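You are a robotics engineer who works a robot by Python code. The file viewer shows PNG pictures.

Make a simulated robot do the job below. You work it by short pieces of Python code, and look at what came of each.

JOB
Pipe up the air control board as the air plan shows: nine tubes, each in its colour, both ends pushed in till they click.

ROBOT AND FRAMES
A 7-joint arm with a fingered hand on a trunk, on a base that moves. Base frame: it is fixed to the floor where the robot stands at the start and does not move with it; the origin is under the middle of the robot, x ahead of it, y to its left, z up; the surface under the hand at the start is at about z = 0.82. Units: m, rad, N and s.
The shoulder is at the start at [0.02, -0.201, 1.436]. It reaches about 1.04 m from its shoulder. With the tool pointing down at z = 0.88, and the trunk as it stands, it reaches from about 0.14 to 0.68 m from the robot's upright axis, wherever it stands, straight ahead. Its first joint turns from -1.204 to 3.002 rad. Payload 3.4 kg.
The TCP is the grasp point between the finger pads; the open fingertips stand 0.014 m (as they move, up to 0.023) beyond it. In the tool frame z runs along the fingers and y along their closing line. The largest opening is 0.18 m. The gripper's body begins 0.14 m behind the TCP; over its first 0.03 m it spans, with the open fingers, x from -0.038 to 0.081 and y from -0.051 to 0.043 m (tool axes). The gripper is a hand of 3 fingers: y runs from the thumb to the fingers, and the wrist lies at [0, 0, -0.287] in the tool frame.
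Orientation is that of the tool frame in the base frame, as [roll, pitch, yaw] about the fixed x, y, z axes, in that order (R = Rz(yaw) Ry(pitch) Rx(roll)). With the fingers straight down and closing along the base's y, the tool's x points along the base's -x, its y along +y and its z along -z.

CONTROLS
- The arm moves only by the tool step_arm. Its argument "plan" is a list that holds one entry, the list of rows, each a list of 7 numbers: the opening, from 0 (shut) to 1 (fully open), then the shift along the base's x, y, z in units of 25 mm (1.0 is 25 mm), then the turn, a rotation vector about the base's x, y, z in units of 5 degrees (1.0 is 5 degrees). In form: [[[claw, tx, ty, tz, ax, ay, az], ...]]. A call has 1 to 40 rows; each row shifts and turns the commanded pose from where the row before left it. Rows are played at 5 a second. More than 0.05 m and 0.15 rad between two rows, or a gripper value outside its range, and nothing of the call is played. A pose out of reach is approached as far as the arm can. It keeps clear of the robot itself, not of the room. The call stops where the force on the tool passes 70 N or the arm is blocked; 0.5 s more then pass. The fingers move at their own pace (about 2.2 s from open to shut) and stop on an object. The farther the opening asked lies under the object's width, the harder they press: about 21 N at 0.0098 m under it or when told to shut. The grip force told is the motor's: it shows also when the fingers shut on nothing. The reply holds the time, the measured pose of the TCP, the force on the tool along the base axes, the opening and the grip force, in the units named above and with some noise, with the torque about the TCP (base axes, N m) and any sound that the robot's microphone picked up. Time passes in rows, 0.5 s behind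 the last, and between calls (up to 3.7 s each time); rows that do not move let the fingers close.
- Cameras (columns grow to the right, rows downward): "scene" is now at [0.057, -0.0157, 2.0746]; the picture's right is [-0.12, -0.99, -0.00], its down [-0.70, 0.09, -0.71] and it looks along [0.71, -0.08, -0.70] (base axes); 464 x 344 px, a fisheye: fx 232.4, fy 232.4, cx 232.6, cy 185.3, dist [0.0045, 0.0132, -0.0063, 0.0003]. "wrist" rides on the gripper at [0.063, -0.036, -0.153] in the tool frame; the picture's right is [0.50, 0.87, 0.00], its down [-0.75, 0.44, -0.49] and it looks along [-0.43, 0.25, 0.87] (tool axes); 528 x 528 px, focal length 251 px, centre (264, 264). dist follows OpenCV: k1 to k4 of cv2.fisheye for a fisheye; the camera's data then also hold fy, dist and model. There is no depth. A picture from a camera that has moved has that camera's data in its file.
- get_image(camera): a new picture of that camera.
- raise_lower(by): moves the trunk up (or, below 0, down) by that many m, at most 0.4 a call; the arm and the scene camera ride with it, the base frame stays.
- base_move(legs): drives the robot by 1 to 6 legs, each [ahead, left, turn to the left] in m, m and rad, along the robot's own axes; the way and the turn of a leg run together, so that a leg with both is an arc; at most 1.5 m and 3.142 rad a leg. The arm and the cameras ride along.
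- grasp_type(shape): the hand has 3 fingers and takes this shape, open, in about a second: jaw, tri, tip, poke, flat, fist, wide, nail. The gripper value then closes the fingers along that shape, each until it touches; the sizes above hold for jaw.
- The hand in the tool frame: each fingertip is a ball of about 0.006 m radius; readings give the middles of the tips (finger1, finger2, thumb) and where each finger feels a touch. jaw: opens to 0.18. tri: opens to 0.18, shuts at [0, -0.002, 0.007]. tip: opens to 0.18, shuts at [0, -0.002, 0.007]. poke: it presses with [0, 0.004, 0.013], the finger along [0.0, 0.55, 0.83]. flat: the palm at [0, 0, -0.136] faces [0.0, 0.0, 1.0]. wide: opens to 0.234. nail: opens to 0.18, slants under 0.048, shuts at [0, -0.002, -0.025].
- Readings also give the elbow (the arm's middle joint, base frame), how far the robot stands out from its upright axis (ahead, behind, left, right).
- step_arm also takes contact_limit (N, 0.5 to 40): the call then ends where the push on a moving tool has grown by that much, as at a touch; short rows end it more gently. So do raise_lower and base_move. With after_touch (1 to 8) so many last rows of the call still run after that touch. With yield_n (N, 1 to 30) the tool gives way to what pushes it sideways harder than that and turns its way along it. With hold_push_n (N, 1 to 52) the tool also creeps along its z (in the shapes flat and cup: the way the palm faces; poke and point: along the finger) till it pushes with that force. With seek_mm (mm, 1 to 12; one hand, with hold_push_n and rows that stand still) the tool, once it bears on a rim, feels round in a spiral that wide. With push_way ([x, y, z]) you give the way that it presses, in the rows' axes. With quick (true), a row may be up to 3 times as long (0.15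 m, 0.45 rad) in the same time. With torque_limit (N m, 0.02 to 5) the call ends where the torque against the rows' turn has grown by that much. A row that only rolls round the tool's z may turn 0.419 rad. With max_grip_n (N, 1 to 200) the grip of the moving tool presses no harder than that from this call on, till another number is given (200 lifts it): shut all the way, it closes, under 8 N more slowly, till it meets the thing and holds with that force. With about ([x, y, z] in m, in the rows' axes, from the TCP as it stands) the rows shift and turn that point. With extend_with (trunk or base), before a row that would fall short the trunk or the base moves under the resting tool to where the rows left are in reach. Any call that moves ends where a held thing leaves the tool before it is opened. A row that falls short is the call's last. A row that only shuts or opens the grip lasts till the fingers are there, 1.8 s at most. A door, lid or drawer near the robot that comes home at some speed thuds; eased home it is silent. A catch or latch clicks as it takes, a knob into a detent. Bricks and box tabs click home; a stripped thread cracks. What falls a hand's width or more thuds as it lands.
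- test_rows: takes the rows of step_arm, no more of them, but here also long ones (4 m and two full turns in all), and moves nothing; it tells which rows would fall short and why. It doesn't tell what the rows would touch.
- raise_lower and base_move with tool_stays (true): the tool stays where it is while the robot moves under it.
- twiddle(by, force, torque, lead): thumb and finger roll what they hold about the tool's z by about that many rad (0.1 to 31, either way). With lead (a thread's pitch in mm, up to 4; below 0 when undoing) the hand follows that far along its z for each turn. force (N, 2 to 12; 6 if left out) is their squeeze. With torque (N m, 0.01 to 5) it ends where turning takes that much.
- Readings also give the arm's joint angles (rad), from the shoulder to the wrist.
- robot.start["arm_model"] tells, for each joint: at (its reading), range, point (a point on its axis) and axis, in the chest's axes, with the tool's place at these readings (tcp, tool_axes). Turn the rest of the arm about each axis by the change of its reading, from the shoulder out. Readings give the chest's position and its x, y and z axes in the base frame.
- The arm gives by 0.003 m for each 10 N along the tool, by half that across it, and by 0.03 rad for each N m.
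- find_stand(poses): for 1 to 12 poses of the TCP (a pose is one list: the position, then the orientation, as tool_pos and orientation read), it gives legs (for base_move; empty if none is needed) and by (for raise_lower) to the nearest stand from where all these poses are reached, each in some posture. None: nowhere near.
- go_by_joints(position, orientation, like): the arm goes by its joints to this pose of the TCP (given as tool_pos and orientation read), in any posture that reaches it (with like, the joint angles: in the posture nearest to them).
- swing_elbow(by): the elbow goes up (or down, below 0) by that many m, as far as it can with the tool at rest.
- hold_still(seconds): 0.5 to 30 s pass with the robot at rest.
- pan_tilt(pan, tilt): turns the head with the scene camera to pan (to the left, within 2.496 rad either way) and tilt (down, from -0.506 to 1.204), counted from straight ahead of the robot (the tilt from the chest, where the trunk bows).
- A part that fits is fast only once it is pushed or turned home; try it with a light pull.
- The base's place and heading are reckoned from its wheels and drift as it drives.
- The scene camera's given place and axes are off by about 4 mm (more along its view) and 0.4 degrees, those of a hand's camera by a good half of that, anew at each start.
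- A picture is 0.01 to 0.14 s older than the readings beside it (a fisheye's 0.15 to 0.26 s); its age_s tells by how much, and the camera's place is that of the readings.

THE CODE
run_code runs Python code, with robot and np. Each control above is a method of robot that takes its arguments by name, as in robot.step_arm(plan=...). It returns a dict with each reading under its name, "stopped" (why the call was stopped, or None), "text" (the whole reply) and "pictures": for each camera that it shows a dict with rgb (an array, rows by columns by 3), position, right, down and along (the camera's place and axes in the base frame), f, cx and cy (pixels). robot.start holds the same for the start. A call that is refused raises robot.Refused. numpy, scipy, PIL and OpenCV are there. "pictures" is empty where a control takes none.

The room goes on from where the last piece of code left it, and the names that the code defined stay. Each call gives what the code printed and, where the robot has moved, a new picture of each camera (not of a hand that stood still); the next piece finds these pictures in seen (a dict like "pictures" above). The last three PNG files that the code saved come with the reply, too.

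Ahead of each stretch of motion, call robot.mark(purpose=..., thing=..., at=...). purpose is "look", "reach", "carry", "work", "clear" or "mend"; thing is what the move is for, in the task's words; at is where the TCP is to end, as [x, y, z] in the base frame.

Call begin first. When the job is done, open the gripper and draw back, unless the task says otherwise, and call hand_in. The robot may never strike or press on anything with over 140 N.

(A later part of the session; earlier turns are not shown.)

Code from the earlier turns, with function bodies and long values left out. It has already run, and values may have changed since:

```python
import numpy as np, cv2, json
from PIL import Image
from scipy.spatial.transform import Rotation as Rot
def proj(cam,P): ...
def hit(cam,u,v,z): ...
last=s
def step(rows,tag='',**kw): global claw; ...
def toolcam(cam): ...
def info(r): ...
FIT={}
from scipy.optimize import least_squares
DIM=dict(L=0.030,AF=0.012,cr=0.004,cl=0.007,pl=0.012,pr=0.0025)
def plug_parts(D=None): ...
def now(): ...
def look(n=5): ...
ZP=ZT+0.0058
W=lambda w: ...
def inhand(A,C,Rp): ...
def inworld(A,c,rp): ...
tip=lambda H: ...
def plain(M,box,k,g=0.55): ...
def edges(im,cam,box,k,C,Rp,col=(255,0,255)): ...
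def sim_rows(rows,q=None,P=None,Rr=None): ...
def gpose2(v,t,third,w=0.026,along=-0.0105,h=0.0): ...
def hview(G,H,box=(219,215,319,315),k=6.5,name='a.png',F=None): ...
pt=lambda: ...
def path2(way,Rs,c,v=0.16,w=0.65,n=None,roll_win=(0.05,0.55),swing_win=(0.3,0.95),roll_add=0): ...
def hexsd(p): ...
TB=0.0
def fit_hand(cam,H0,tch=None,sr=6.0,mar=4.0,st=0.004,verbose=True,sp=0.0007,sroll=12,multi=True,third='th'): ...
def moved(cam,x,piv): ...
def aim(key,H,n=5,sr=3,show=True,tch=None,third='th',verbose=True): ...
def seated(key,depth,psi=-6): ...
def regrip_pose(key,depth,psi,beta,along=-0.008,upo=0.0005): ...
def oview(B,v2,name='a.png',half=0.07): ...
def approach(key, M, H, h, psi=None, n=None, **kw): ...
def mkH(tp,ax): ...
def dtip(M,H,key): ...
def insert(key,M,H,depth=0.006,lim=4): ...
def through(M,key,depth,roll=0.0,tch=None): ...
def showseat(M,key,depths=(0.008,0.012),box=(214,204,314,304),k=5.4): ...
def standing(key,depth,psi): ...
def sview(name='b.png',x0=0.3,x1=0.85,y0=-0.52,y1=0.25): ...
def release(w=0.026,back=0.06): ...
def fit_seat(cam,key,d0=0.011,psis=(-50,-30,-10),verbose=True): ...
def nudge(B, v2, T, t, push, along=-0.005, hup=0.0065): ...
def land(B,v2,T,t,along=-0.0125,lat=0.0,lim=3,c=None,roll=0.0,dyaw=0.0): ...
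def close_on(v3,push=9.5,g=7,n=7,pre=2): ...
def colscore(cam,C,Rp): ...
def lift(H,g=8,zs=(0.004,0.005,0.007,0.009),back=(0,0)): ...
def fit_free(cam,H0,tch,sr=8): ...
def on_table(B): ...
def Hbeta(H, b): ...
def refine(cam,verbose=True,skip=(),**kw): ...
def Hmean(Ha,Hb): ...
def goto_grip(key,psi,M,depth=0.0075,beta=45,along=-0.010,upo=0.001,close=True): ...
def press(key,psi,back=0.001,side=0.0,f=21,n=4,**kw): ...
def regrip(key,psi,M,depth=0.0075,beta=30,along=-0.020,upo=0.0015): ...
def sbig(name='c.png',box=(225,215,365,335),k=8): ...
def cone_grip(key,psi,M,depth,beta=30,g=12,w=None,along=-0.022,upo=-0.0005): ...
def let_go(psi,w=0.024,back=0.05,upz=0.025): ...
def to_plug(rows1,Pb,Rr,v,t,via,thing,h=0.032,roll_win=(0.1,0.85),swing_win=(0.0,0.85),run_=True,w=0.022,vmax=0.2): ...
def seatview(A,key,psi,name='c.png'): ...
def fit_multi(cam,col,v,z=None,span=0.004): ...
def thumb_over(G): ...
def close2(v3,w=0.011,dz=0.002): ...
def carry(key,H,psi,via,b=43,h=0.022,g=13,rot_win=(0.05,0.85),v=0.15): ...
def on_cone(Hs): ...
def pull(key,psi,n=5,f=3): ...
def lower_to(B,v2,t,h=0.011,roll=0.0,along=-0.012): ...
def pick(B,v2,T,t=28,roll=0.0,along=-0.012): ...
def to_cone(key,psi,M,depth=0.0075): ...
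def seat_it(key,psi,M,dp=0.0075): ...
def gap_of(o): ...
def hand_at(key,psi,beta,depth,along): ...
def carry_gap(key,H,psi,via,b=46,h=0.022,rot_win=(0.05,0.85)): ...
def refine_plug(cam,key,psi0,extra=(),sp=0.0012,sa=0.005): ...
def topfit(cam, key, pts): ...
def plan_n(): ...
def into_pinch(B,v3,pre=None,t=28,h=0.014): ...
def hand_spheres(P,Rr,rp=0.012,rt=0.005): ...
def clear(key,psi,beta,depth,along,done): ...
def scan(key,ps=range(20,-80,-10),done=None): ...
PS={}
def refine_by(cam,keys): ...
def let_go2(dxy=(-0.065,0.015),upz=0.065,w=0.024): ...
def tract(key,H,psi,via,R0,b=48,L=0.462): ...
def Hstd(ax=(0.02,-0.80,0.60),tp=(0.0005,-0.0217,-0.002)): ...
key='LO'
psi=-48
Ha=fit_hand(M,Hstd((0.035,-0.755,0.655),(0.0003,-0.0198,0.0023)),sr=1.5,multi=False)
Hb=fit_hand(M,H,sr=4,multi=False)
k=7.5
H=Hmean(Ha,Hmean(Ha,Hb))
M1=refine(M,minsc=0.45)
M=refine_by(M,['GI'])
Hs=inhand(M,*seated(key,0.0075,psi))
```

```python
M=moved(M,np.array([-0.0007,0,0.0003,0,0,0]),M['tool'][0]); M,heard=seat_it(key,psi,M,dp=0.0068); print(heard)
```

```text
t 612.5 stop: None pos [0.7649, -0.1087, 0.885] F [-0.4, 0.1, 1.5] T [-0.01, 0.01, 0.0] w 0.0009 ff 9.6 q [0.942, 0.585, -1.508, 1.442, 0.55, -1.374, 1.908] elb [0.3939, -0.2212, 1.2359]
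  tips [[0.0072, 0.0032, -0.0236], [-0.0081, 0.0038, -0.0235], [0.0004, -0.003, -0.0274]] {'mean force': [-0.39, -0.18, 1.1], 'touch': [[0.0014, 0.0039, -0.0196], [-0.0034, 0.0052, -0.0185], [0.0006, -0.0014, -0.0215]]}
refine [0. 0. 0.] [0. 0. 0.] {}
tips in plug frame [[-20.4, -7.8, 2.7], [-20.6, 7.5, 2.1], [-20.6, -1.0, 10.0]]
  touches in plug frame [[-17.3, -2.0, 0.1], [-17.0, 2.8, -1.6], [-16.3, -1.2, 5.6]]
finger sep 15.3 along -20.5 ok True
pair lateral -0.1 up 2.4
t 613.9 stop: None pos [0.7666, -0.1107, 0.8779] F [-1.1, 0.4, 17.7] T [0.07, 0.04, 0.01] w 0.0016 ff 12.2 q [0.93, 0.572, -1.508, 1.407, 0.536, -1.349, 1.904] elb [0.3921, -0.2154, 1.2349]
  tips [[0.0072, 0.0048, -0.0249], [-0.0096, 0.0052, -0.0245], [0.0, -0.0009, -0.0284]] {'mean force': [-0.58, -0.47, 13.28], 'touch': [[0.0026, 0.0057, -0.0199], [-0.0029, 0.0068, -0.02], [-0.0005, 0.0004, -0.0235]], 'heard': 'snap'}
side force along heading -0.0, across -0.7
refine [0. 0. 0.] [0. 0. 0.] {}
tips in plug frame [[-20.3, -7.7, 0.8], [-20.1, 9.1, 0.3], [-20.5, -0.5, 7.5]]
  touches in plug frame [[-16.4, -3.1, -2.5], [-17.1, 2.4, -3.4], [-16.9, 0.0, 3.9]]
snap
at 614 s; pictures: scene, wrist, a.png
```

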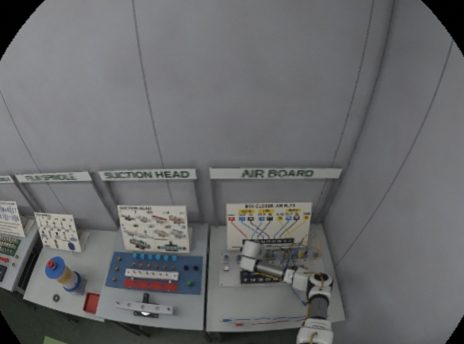

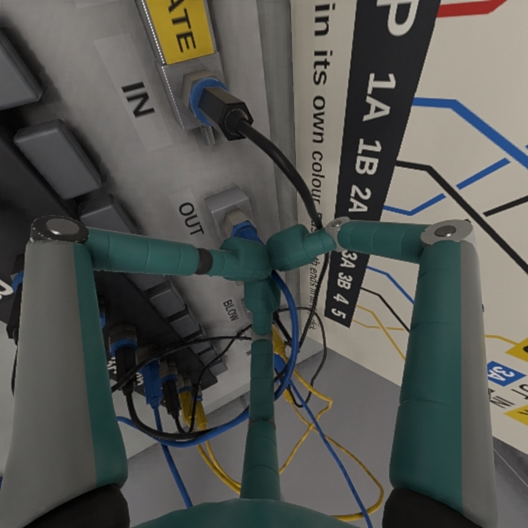

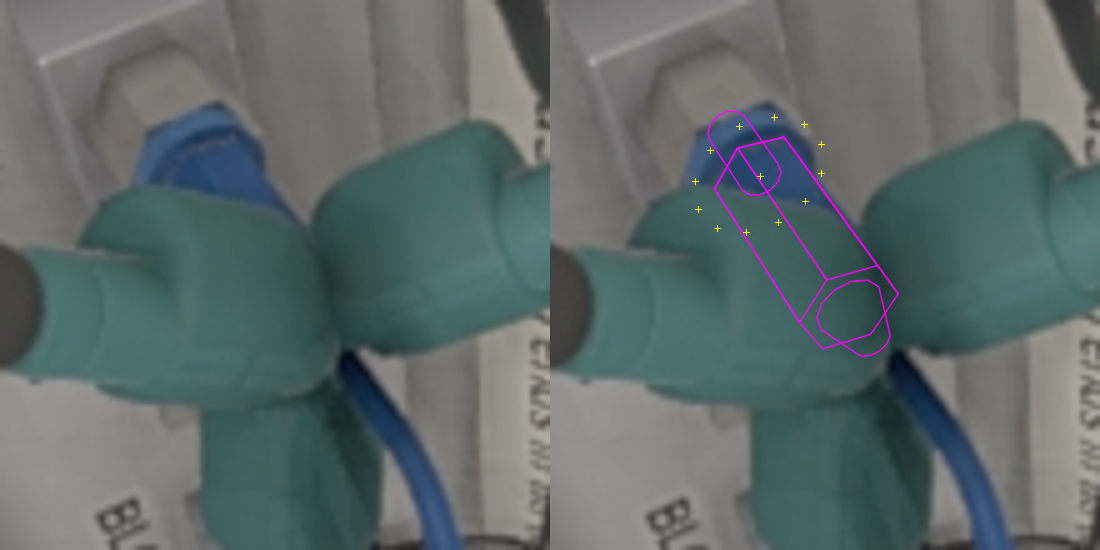

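```python
M,Hs=pull(key,psi,n=4)
r=step(let_go2(dxy=(-0.062,0.055),upz=0.065)); info(r)
A=refine(look(5),minsc=0.7); seatview(A,key,psi); S=sview()
Image.fromarray(cv2.resize(A['rgb'],None,fx=2,fy=2,interpolation=cv2.INTER_CUBIC)).save('a.png')
```

```text
t 615.3 stop: None pos [0.766, -0.1116, 0.886] F [-1.0, -0.1, 0.4] T [-0.02, -0.05, -0.01] w 0.0 ff 5.9 q [0.934, 0.588, -1.496, 1.449, 0.536, -1.379, 1.906] elb [0.3921, -0.2189, 1.2384]
  tips [[0.0068, 0.0027, -0.0232], [-0.0067, 0.0021, -0.0239], [-0.0002, -0.0019, -0.0256]] {'mean force': [-0.32, -0.13, 4.46]}
refine [0. 0. 0.] [0. 0. 0.] {}
tips in plug frame [[-26.2, -7.0, 1.8], [-26.5, 6.5, 2.7], [-26.0, -0.1, 7.0]]
  touches in plug frame []
t 617.9 stop: None pos [0.7046, -0.0564, 0.9531] F [-0.2, 0.0, -1.7] T [-0.02, -0.04, -0.04] w 0.0235 ff 0.0 q [0.948, 0.632, -1.47, 1.787, 0.546, -1.649, 2.03] elb [0.3885, -0.236, 1.2487]
  tips [[0.0153, 0.0084, -0.0256], [-0.0164, 0.0105, -0.0254], [0.0001, -0.0186, -0.025]] {}
refine [0.1 0.8 1.2] [ 0.37 -0.09  0.24] {'P': [0.1, 0.1], '1A': [-0.2, 0.2], 'GO': [0.1, -0.2]}
LO depth 17.9 mm psi -55 tilt [11.4  7.5] e 0.64
at 618 s; pictures: scene, wrist, c.png, b.png, a.png
```

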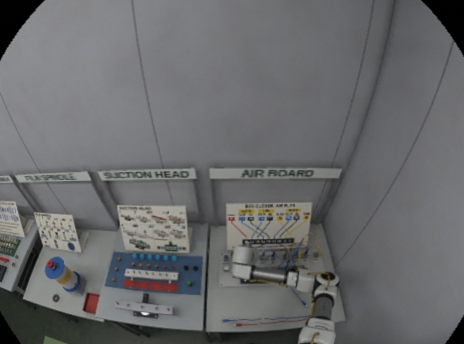

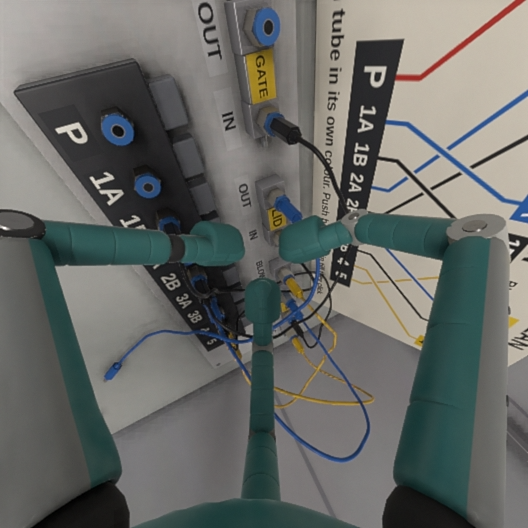

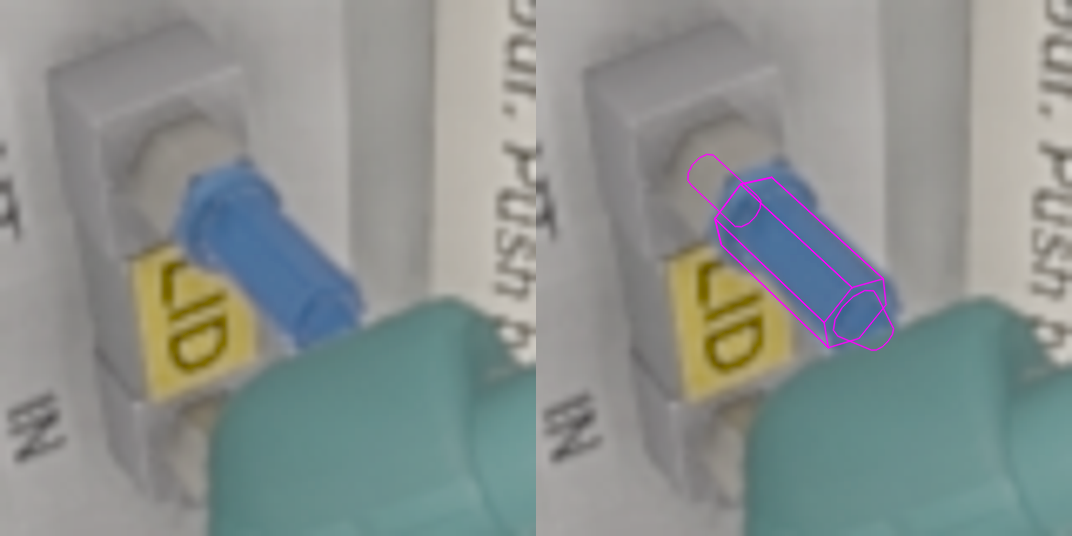

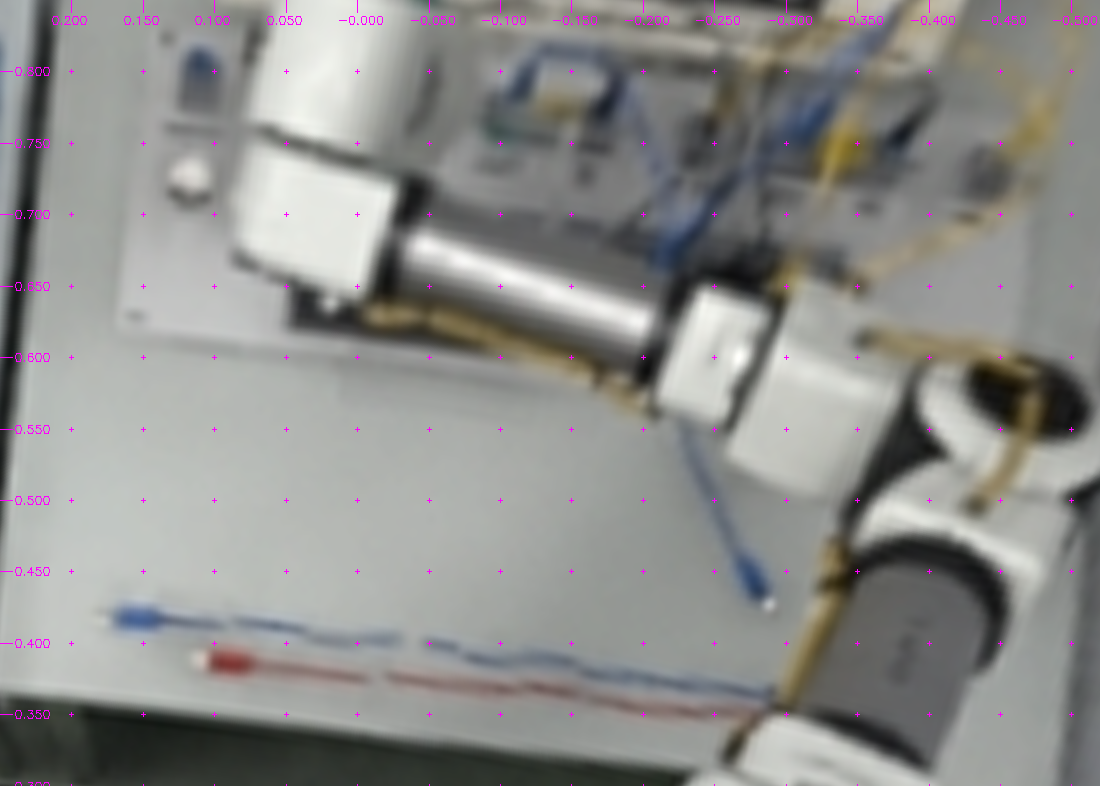

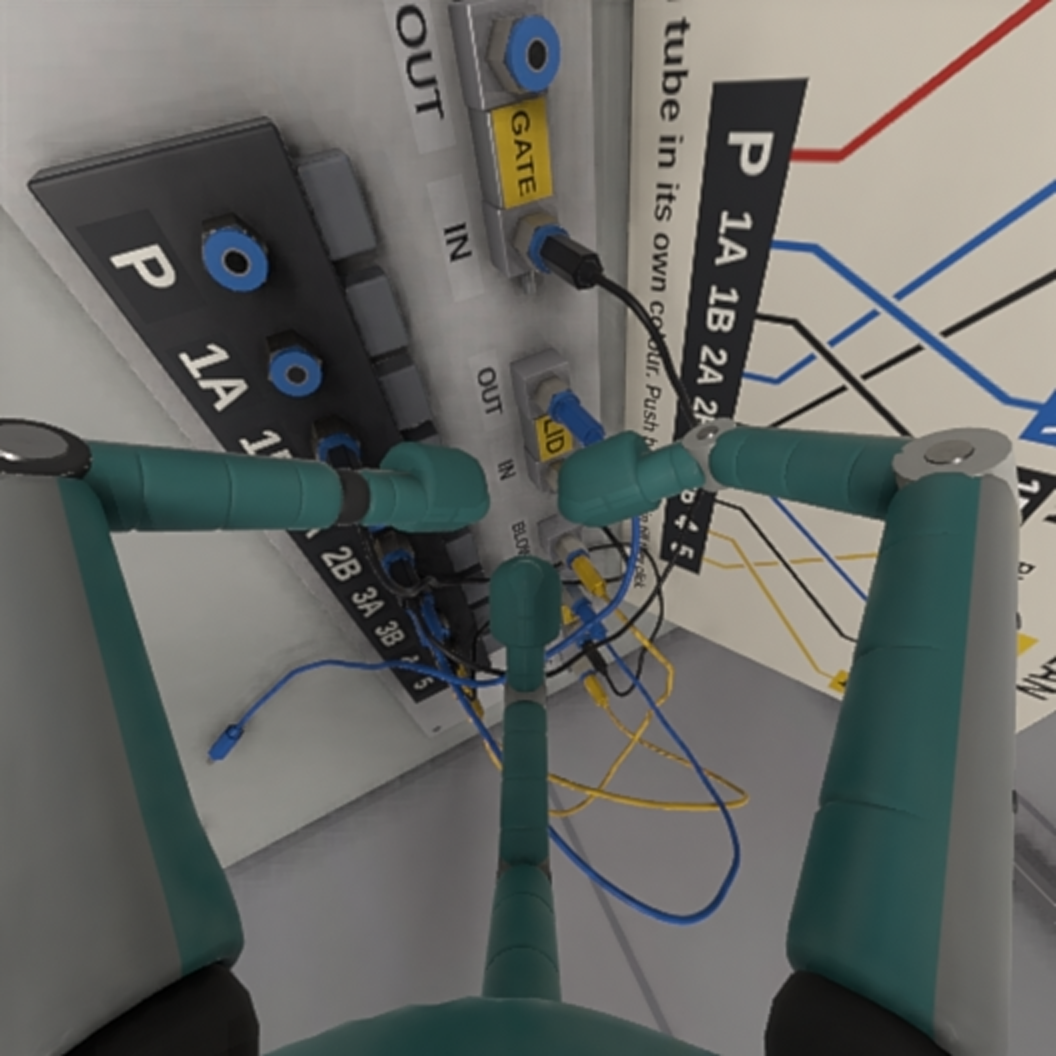

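```python
p=hit(A,113,371.5,ZP); print(p)
vR,e=fit_multi(A,'blue',np.array([p[0],p[1],np.radians(-152),ZP]),None,0.003); print(vR,np.degrees(vR[2]),e)
Pb,Rr=now(); v=np.array([0.5*(vR[0]+0.445),0.5*(vR[1]-0.277),vR[2],ZP])
Pg,Rg=gpose2(v,28,'th',0.022,along=-0.0125,h=0.032); via=[np.array([0.60,-0.03,1.03]),np.array([0.44,-0.14,1.03])]
rows2=path2([Pb]+via+[Pg+[0,0,0.06],Pg],[Rr,Rg],W(0.022),v=0.2,w=0.7,roll_win=(0.2,0.85),swing_win=(0.1,0.85)); g=gap_of(sim_rows(rows2)); print(g)
if g>0.04 and np.hypot(vR[0]-0.445,vR[1]+0.277)<0.015: A_,B,v2,T=to_plug([],Pb,Rr,v,28,via,'free plug of the blue tube',roll_win=(0.2,0.85),swing_win=(0.1,0.85))
```

```text
[ 0.44295977 -0.28000871  0.8251    ]
[ 0.443376   -0.27937064 -2.6277629   0.8251    ] -150.55972353248802 0.37053417867778676
min wall gap elbow 0.068 wrist 0.252 err 0.0002 min|q6| 1.52 end q [ 0.85  1.06 -1.55  1.72  1.21 -1.52  0.24] elb [ 0.28 -0.36  1.29]
0.06834049674141492
0 22
min wall gap elbow 0.068 wrist 0.252 err 0.0002 min|q6| 1.52 end q [ 0.85  1.06 -1.55  1.72  1.21 -1.52  0.24] elb [ 0.28 -0.36  1.29]
every row is in reach
t 622.8 stop: None pos [0.4369, -0.2841, 0.8386] F [0.1, 0.2, -0.6] T [-0.01, 0.01, -0.05] w 0.0217 ff 0.0 q [0.843, 1.068, -1.541, 1.731, 1.208, -1.525, 0.239] elb [0.2785, -0.356, 1.2954]
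  tips [[0.0152, 0.0087, -0.0247], [-0.0145, 0.0096, -0.0251], [0.0011, -0.0162, -0.025]] {}
plug [ 0.442  -0.2795] -149.8 e 0.43 tips(al,lat,up) mm [[-12.8, -13.9, 31.8], [-13.4, 15.8, 31.7], [9.2, -0.0, 43.9]]
at 623 s; pictures: scene, wrist, b.png, a.png
```

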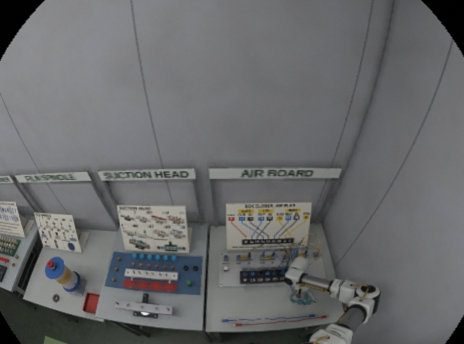

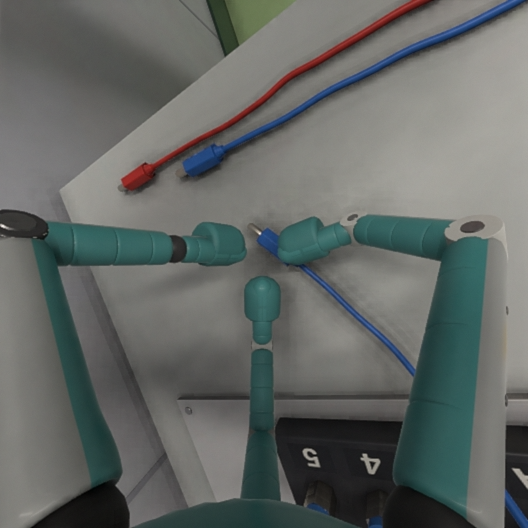

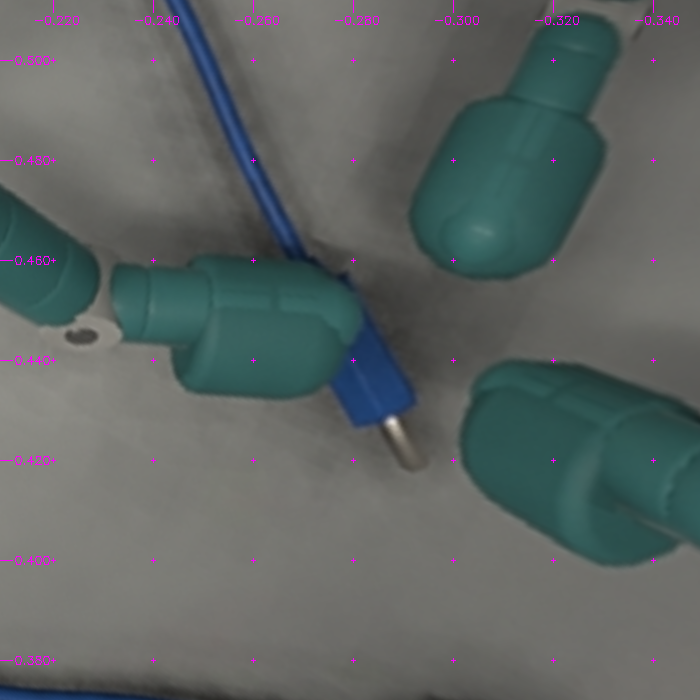

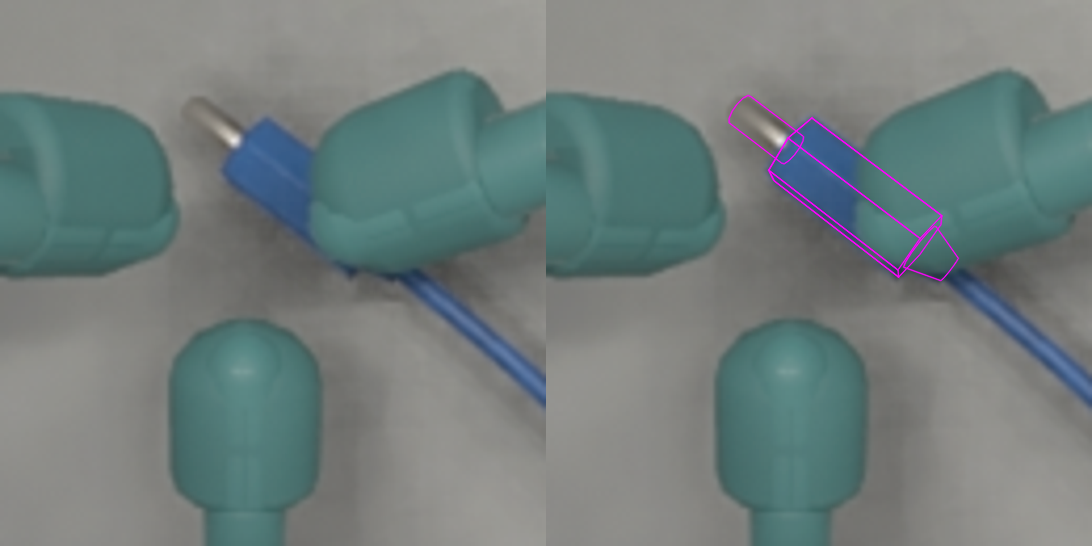

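```python
G,H,v4,T4=pick(B,v2,T,28)
if H is not None and thumb_over(G).min()>5.8:
    key='1A'; robot.mark(purpose='carry',thing='blue plug to port 1A',at=(FIT[key]+[0,0,0.02]).tolist())
    G,H=lift(H,g=9,zs=(0.004,0.007,0.010,0.013,0.014),back=(0.008,0.010))
    H=fit_hand(G,Hstd(),sr=3,multi=False); hview(G,H,box=(204,200,334,330),k=4.2,name='b.png')
    scan('1A',range(-20,-70,-10)); via=[np.array([0.47,-0.22,0.95]),np.array([0.54,0.0,0.97])]; print(carry_gap(key,H,-42,via,rot_win=(0.15,0.88)))
```

```text
t 625.5 stop: stopped in row 11: the force on the tool changed by as much as was asked; the commanded pose now lies on the row's line, as far along as the tool got pos [0.4362, -0.2831, 0.8107] F [0.1, 0.5, 2.0] T [0.05, -0.02, -0.03] w 0.0218 ff 0.0 q [0.805, 1.03, -1.552, 1.676, 1.173, -1.475, 0.223] elb [0.2846, -0.347, 1.2804]
  tips [[0.0152, 0.0087, -0.0247], [-0.0145, 0.0096, -0.0251], [0.0011, -0.0162, -0.025]] {'touch': [[0.0209, 0.0159, -0.0203], [-0.021, 0.0155, -0.0198], None], 'stopped in row 11': "the force on the tool changed by as much as was asked; the commanded pose now lies on the row's line, as far along as the tool got"}
plug [ 0.4418 -0.2786] -150.4 e 0.55 tips(al,lat,up) mm [[-11.2, -16.9, 2.9], [-12.6, 12.8, 2.8], [10.5, -2.4, 14.8]]
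dz -1.3
plug [ 0.4418 -0.2779] -150.4 e 0.54 tips(al,lat,up) mm [[-10.9, -16.3, 1.6], [-12.3, 13.4, 1.5], [10.8, -1.8, 13.5]]
t 626.7 stop: None pos [0.4364, -0.2831, 0.8104] F [-0.8, 1.1, 4.6] T [0.03, 0.04, 0.02] w 0.0133 ff 7.5 q [0.805, 1.028, -1.552, 1.672, 1.171, -1.477, 0.223] elb [0.2846, -0.347, 1.2804]
  tips [[0.0113, 0.0046, -0.0244], [-0.0123, 0.0064, -0.0249], [-0.0002, -0.0087, -0.0279]] {'mean force': [-0.6, -0.4, 4.78], 'touch': [[0.0057, 0.0058, -0.0205], [-0.0061, 0.0073, -0.0199], [-0.0003, -0.0086, -0.0206]]}
  tips [[-7.4, -12.2, 4.3], [-9.6, 11.4, 4.0], [2.5, -0.5, 13.7]] touch [[-6.7, -6.6, 0.3], [-8.0, 5.2, -0.9], [5.8, -0.4, 7.2]]
thumb touch above fingers mm [6.9 8.1]
thumb touch above fingers mm [6.9 8.1]
t 628.3 stop: None pos [0.4434, -0.2709, 0.8557] F [-0.6, 0.0, -0.4] T [-0.01, 0.01, 0.0] w 0.01 ff 9.6 q [0.852, 1.072, -1.513, 1.784, 1.206, -1.569, 0.26] elb [0.276, -0.3583, 1.2976]
  tips [[0.0113, 0.0041, -0.0252], [-0.0112, 0.0048, -0.0253], [-0.0002, -0.0065, -0.0287]] {'touch': [[0.0056, 0.006, -0.0204], [-0.0056, 0.0062, -0.0212], [-0.0013, -0.0054, -0.0205]]}
shift [ 0.3 -0.1  0.7] rot [7.5 8.  2.6] e 0.47 axis [-0.039 -0.81   0.586] beta 54.2 tip [ -1.6 -21.6  -2.3] touch [[-7.4, -6.1, -0.7], [-7.6, 5.1, -1.7], [2.1, 1.3, 5.1]]
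shift [-0.2  0.6 -0.3] rot [ 7.3 -0.6  3.4] e 0.47 axis [-0.039 -0.808  0.588] beta 54.0 tip [ -1.6 -21.6  -2.2] touch [[-7.4, -6.1, -0.8], [-7.6, 5.1, -1.7], [2.1, 1.3, 5.1]]
-20   6.7 1B/f2    tube  -1.5 1B/f2    |   5.7 1B/f2    tube  -7.0 1B/f2   
-30   9.7 1B/f2    tube   5.9 1B/f2    |   7.7 1B/f2    tube  -0.3 1B/f2   
-40  13.0 1B/f2    tube  13.0 1B/f2    |  10.9 1B/f2    tube   7.0 1B/f2   
-50  16.2 P/th     tube  17.8 1B/f2    |  14.5 1B/f2    tube  14.1 1B/f2   
-60   9.5 P/th     tube  22.5 1B/f2    |  18.4 1B/f2    tube  19.3 1B/f2   
min wall gap elbow 0.069 wrist 0.270 err 0.0002 min|q6| 1.52 end q [ 0.68  0.62 -1.53  1.81 -0.03 -1.58  2.02] elb [ 0.33 -0.24  1.18]
0.06914726794207023
at 628 s; pictures: scene, wrist, a.png, b.png
```

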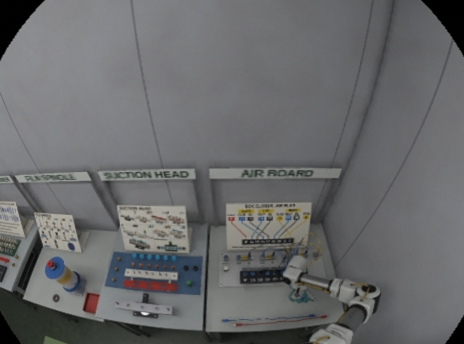

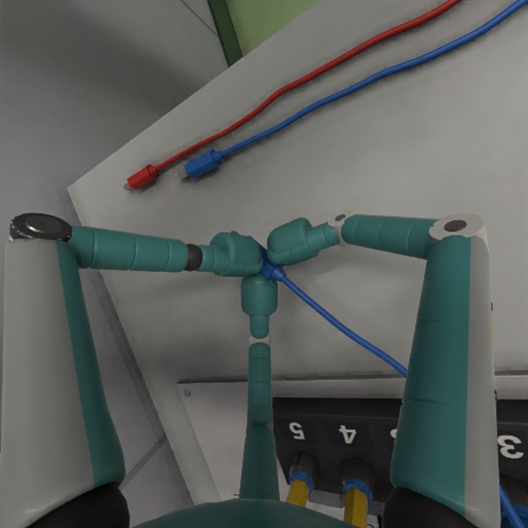

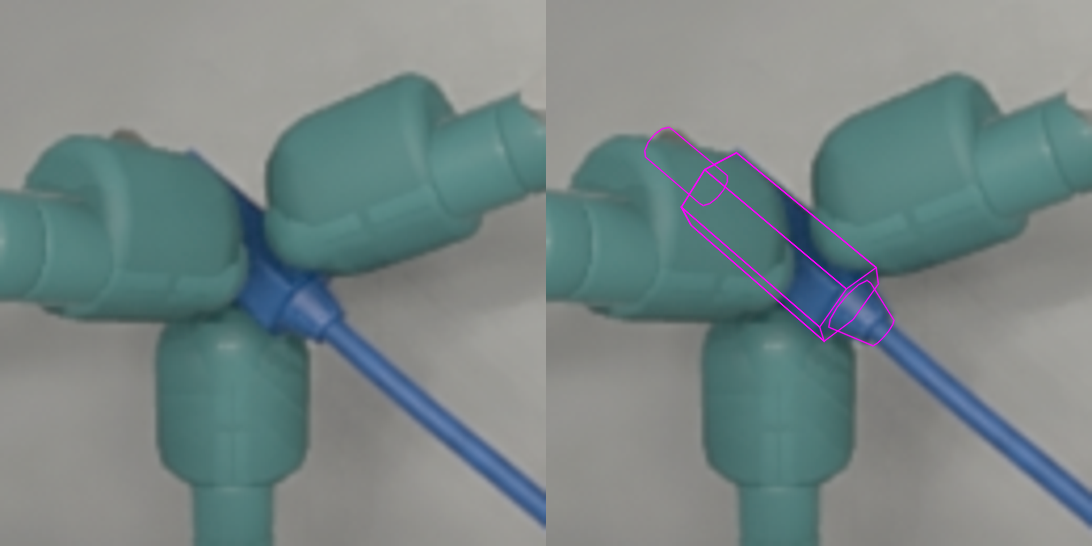

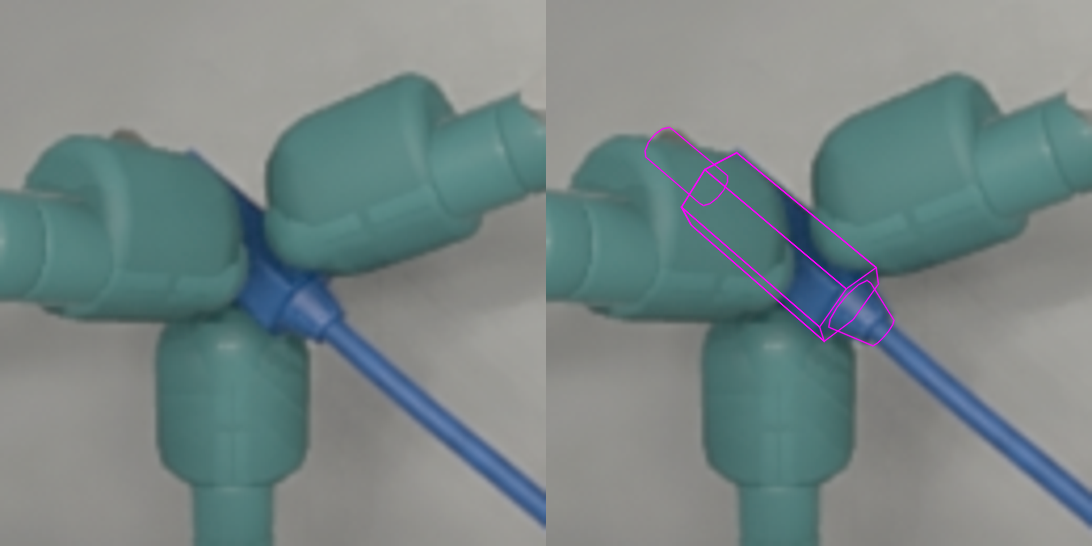

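```python
psi=-42; M,H=carry(key,H,psi,via,b=48,rot_win=(0.15,0.88))
```

```text
27 [ 0.665 -0.031  0.904]
min wall gap elbow 0.068 wrist 0.270 err 0.0002 min|q6| 1.51 end q [ 0.67  0.61 -1.54  1.79 -0.07 -1.59  2.03] elb [ 0.33 -0.23  1.17]
every row is in reach
t 634.3 stop: None pos [0.6677, -0.0349, 0.9047] F [0.0, 0.1, -0.9] T [0.02, -0.01, -0.01] w 0.0096 ff 13.4 q [0.656, 0.621, -1.531, 1.799, -0.087, -1.585, 2.03] elb [0.3213, -0.2319, 1.174]
  tips [[0.0111, 0.0057, -0.0251], [-0.0112, 0.0048, -0.0253], [-0.0002, -0.0065, -0.0287]] {'touch': [[0.006, 0.0057, -0.0212], [-0.0071, 0.0067, -0.0208], [0.0001, -0.0039, -0.0217]]}
refine [-0.6  0.7  1.5] [0.19 0.07 0.09] {'P': [0.2, 0.2], '1A': [0.1, -0.0], '2A': [-0.4, 0.2], 'GO': [0.0, -0.2]}
shift [-0.5  0.4 -0. ] rot [4.3 2.7 0.1] e 0.49 axis [-0.048 -0.71   0.702] beta 45.4 tip [ -2.3 -18.3   1.1] touch [[-7.2, -6.7, 0.3], [-7.0, 5.9, -3.3], [-0.4, 0.1, 6.2]]
tip-F mm [ 3.  -1.3 22.5] axis tilt deg [ 2.3 -1.4]
at 635 s; pictures: scene, wrist, a.png
```

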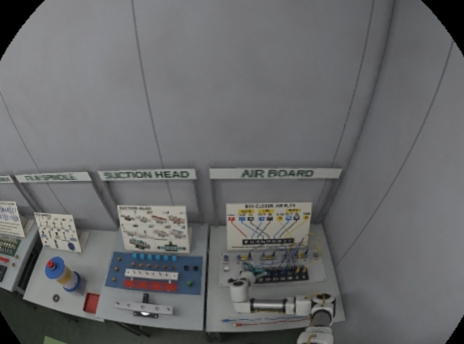

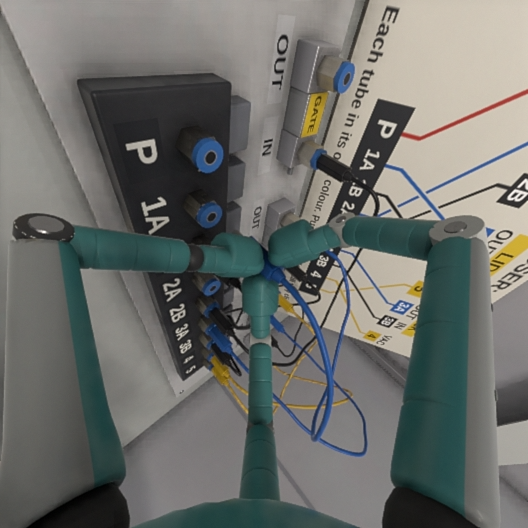

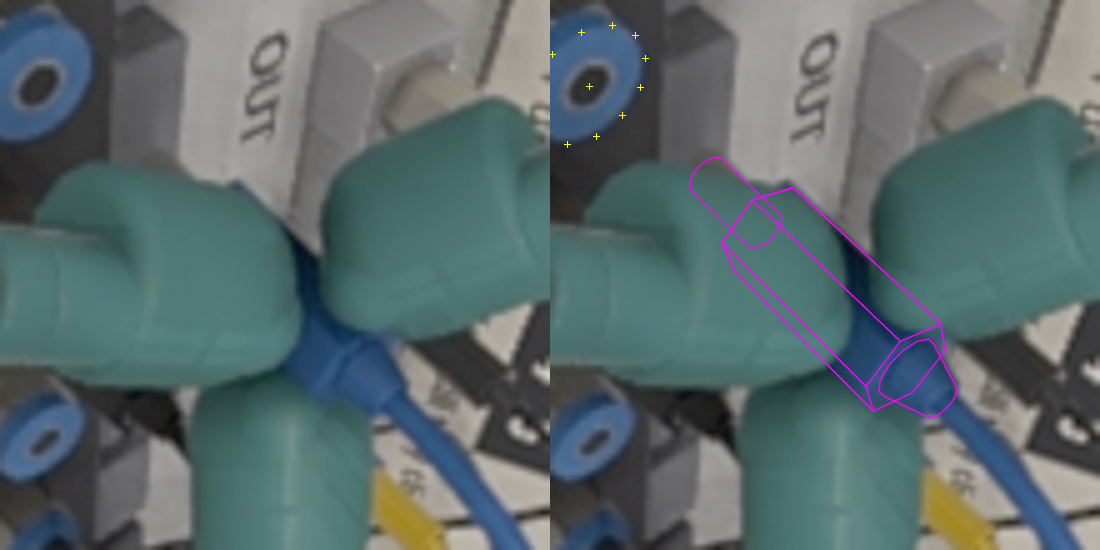

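```python
def fit_pts3(cam,H0,corner,coneend,tch=None,tipuv=None):
    # silhouette corner of the body's front face, centre of the cone's end, finger touches
    tch=np.array(last['touch']) if tch is None else tch; tc=toolcam(cam); pp=plug_parts(); sc=np.array([1e-3]*3+[0.02]*3); mk=lambda x:(H0[0]+H0[1]@x[:3],H0[1]@Rot.from_rotvec(x[3:]).as_matrix())
    uv0=proj(tc,pp['body'][6:]@H0[1].T+H0[0]); j=6+int(np.argmin(np.linalg.norm(uv0-corner,axis=1)))
    def fn(w):
        x=w*sc; c,R_=mk(x); p=(tch-c)@R_
        return np.r_[(proj(tc,c+R_@pp['body'][j])-corner)/0.4,(proj(tc,c-R_[:,0]*(DIM['L']/2+DIM['cl']))-coneend)/0.4,(hexsd(p)-TB)/0.0007,x[:3]/0.003,x[3:]/np.radians([6,6,6])]
    o=least_squares(fn,np.zeros(6)); Hn=mk(o.x*sc); ax=Hn[1][:,0]; print('axis',np.round(ax,3),'beta %.1f'%np.degrees(np.arccos(ax[2])),'tip',np.round(1000*tip(Hn),1),'res',np.round(o.fun[:7],1)); return Hn
px=lambda u,v_,bx=(204,200),k=5:np.array([bx[0]+u/k,bx[1]+v_/k])
H1=fit_pts3(M,H,px(238,181),px(393,403)); hview(M,H1,box=(204,200,314,310),k=5,F=FIT[key],name='b.png'); dtip(M,H1,key)
H=Hmean(H1,Hmean(H1,H)); r=approach(key,M,H,0.004); H_=H; M,H,F,d=aim(key,H,sr=1.5,n=8); d_=dtip(M,H_,key)
```

```text
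axis [-0.005 -0.762  0.647] beta 49.7 tip [ -1.  -20.   -0.3] res [ 0.   0.1 -0.1 -0.   0.5  0.9  0.3]
tip-F mm [ 2.   0.9 22.2] tilt [0.1 3.1]
t 635.7 stop: None pos [0.6618, -0.0355, 0.8864] F [-0.6, -0.2, -0.3] T [0.0, 0.02, 0.02] w 0.0094 ff 13.4 q [0.66, 0.597, -1.567, 1.747, -0.089, -1.588, 2.037] elb [0.3245, -0.2252, 1.1702]
  tips [[0.0111, 0.0057, -0.0251], [-0.0107, 0.0064, -0.0247], [-0.0002, -0.0065, -0.0287]] {'touch': [[0.0054, 0.0067, -0.0207], [-0.0069, 0.0071, -0.0215], [0.0011, -0.0048, -0.022]]}
refine [-1.2  0.6  1.4] [0.22 0.06 0.05] {'P': [0.2, 0.2], '2A': [-0.3, 0.2], 'GO': [0.1, -0.2]}
shift [-0.3  0.   0.4] rot [0.3 0.1 2.6] e 0.56 axis [-0.061 -0.753  0.656] beta 49.0 tip [ -2.4 -19.6  -0.5] touch [[-7.6, -6.1, -1.1], [-7.7, 6.1, -2.9], [0.4, -0.8, 6.7]]
tip-F mm [-2.2 -1.6  5. ] axis tilt deg [-1.9 -2.1]
tip-F mm [-1.2 -0.9  4.6] tilt [-0.1 -0.2]
at 636 s; pictures: scene, wrist, b.png, a.png
```

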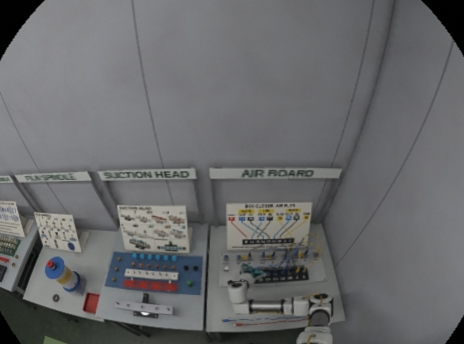

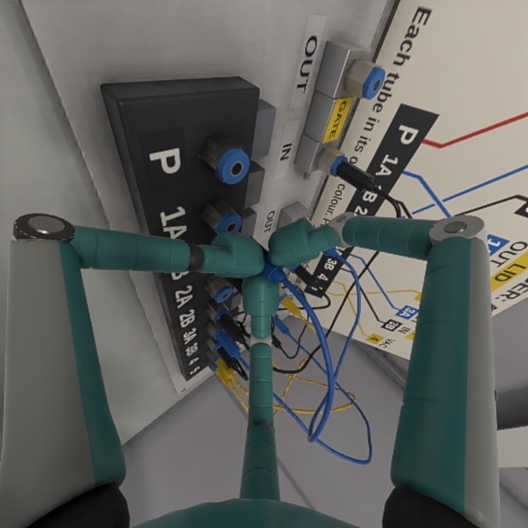

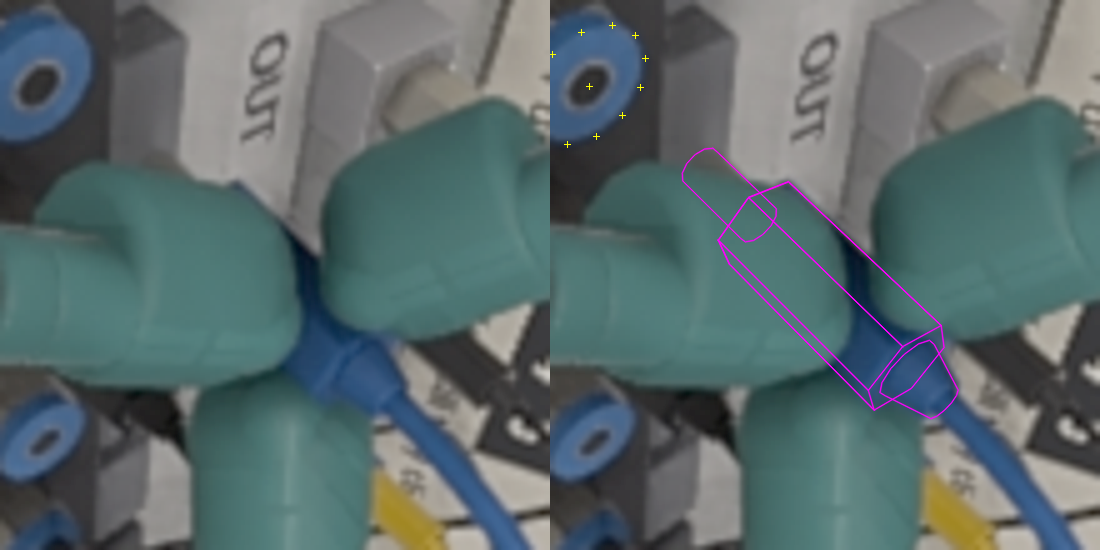

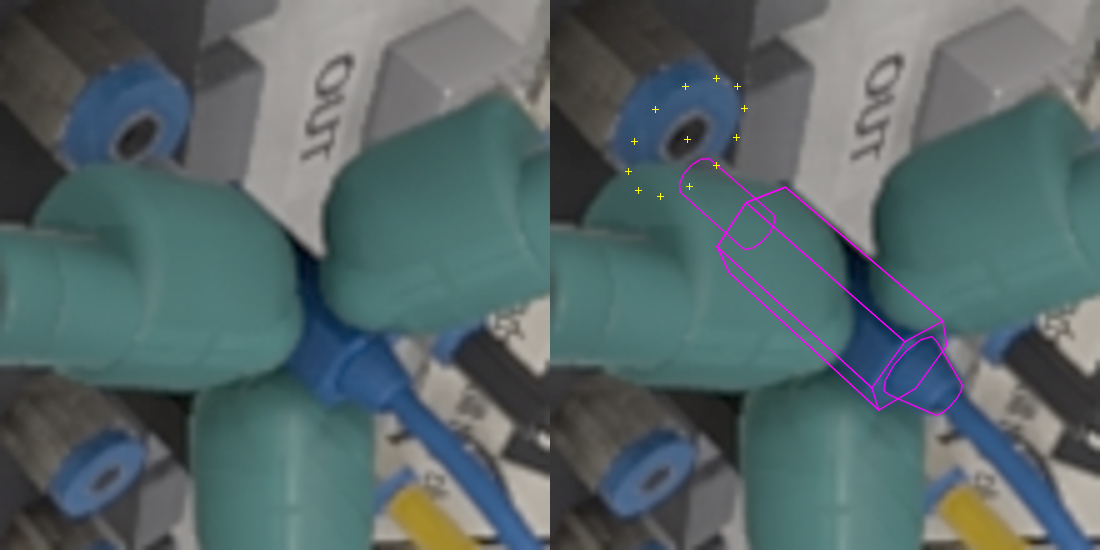

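```python
H=Hmean(H,H_); M,d=insert(key,M,H,depth=0.0115,lim=8.5)
```

```text
tip-F mm [-1.7 -1.3  4.8] tilt [-1.  -1.1]
t 637.8 stop: stopped in row 8: the force on the tool changed by as much as was asked; the commanded pose now lies on the row's line, as far along as the tool got pos [0.6661, -0.0318, 0.8757] F [0.4, -0.1, 2.2] T [0.02, 0.02, -0.02] w 0.0102 ff 12.9 q [0.649, 0.579, -1.564, 1.709, -0.094, -1.566, 2.039] elb [0.3234, -0.2179, 1.1668]
  tips [[0.0113, 0.004, -0.0247], [-0.0102, 0.0058, -0.026], [0.0002, -0.0043, -0.0306]] {'touch': [[0.0053, 0.0046, -0.0201], [-0.0058, 0.0069, -0.0213], [-0.0001, -0.002, -0.0242]], 'stopped in row 8': "the force on the tool changed by as much as was asked; the commanded pose now lies on the row's line, as far along as the tool got"}
refine [0.7 1.4 0.2] [0.18 0.07 0.15] {'P': [0.3, -0.0], '2A': [-0.1, 0.1], 'GO': [-0.1, -0.1]}
tip-F mm [ 0.3  2.  -5.7] tilt [-1.2 -1. ]
at 638 s; pictures: scene, wrist, a.png
```

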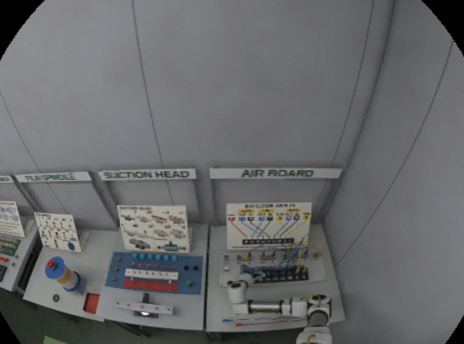

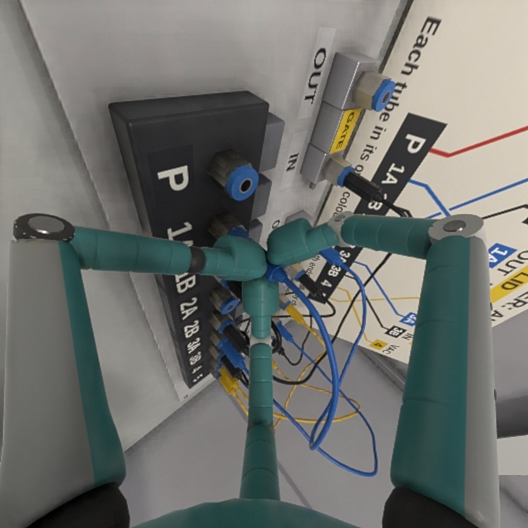

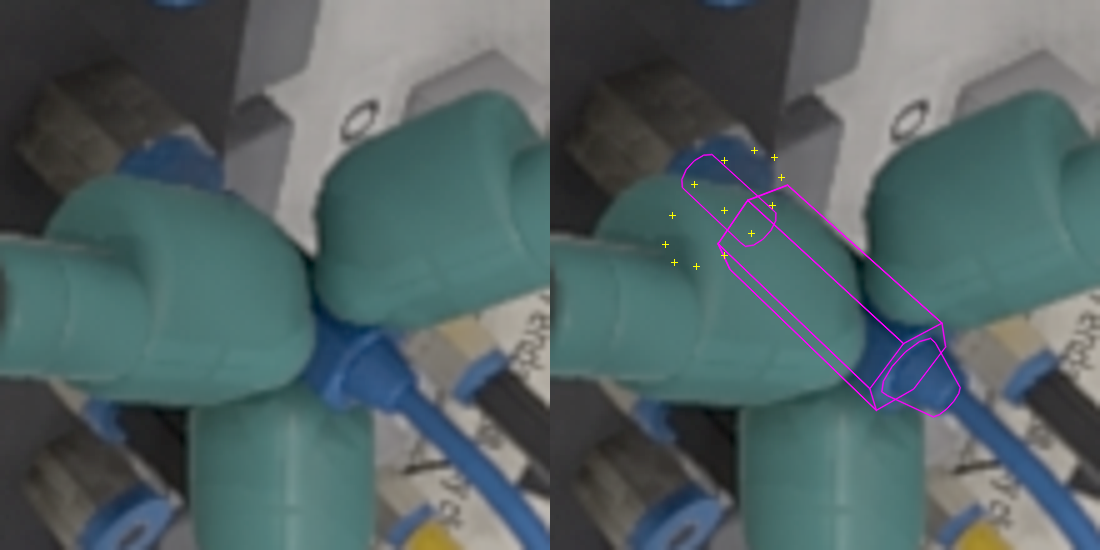

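```python
r=step([[0,0,-0.0012/0.025,-0.0015/0.025,0,0,0],[0,0,0,-0.002/0.025,0,0,0]],contact_limit=8); info(r); M=refine(look(4),minsc=0.7); d=dtip(M,H,key)
if d[2]<-0.005: M,dp=to_cone(key,psi,M)
```

```text
t 638.7 stop: None pos [0.6648, -0.0336, 0.8737] F [-1.2, 1.1, 5.6] T [0.04, 0.09, -0.03] w 0.0101 ff 12.8 q [0.648, 0.581, -1.564, 1.705, -0.098, -1.56, 2.042] elb [0.3259, -0.2208, 1.163]
  tips [[0.0108, 0.0054, -0.0252], [-0.011, 0.0063, -0.0247], [0.0002, -0.0043, -0.0306]] {'touch': [[0.0066, 0.0058, -0.0201], [-0.0062, 0.0064, -0.0207], [0.0, -0.0015, -0.0242]]}
refine [-1.5  1.   1.9] [0.08 0.08 0.05] {'P': [0.2, 0.1], '2A': [-0.3, 0.3], 'GO': [0.1, -0.2]}
tip-F mm [ 0.3  0.5 -6.9] tilt [-1. -1.]
min wall gap elbow 0.220 wrist 0.531 err 0.0001 min|q6| 1.54 end q [ 0.71  0.6  -1.37  1.76  0.33 -1.59  1.92] elb [ 0.34 -0.22  1.19]
t 640.5 stop: None pos [0.6587, -0.0313, 0.8854] F [0.8, 0.0, 0.4] T [0.02, 0.01, 0.0] w 0.0177 ff 0.1 q [0.686, 0.592, -1.36, 1.784, 0.309, -1.616, 1.929] elb [0.3374, -0.2225, 1.1806]
  tips [[0.0137, 0.0072, -0.0251], [-0.0141, 0.0075, -0.0253], [0.0005, -0.0146, -0.0245]] {}
refine [0.1 0.7 0.5] [ 0.17 -0.16  0.24] {'P': [-0.1, 0.1], 'GO': [0.1, -0.1]}
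tips in plug frame [[-25.0, -13.8, -0.2], [-25.5, 14.0, -0.4], [-13.7, -0.4, 18.4]]
  touches in plug frame []
left [ 0.5 -0.4 -2. ]
1A depth 4.2 mm psi -32 tilt [-3.2  1.2] e 0.35
at 640 s; pictures: scene, wrist, a.png
```

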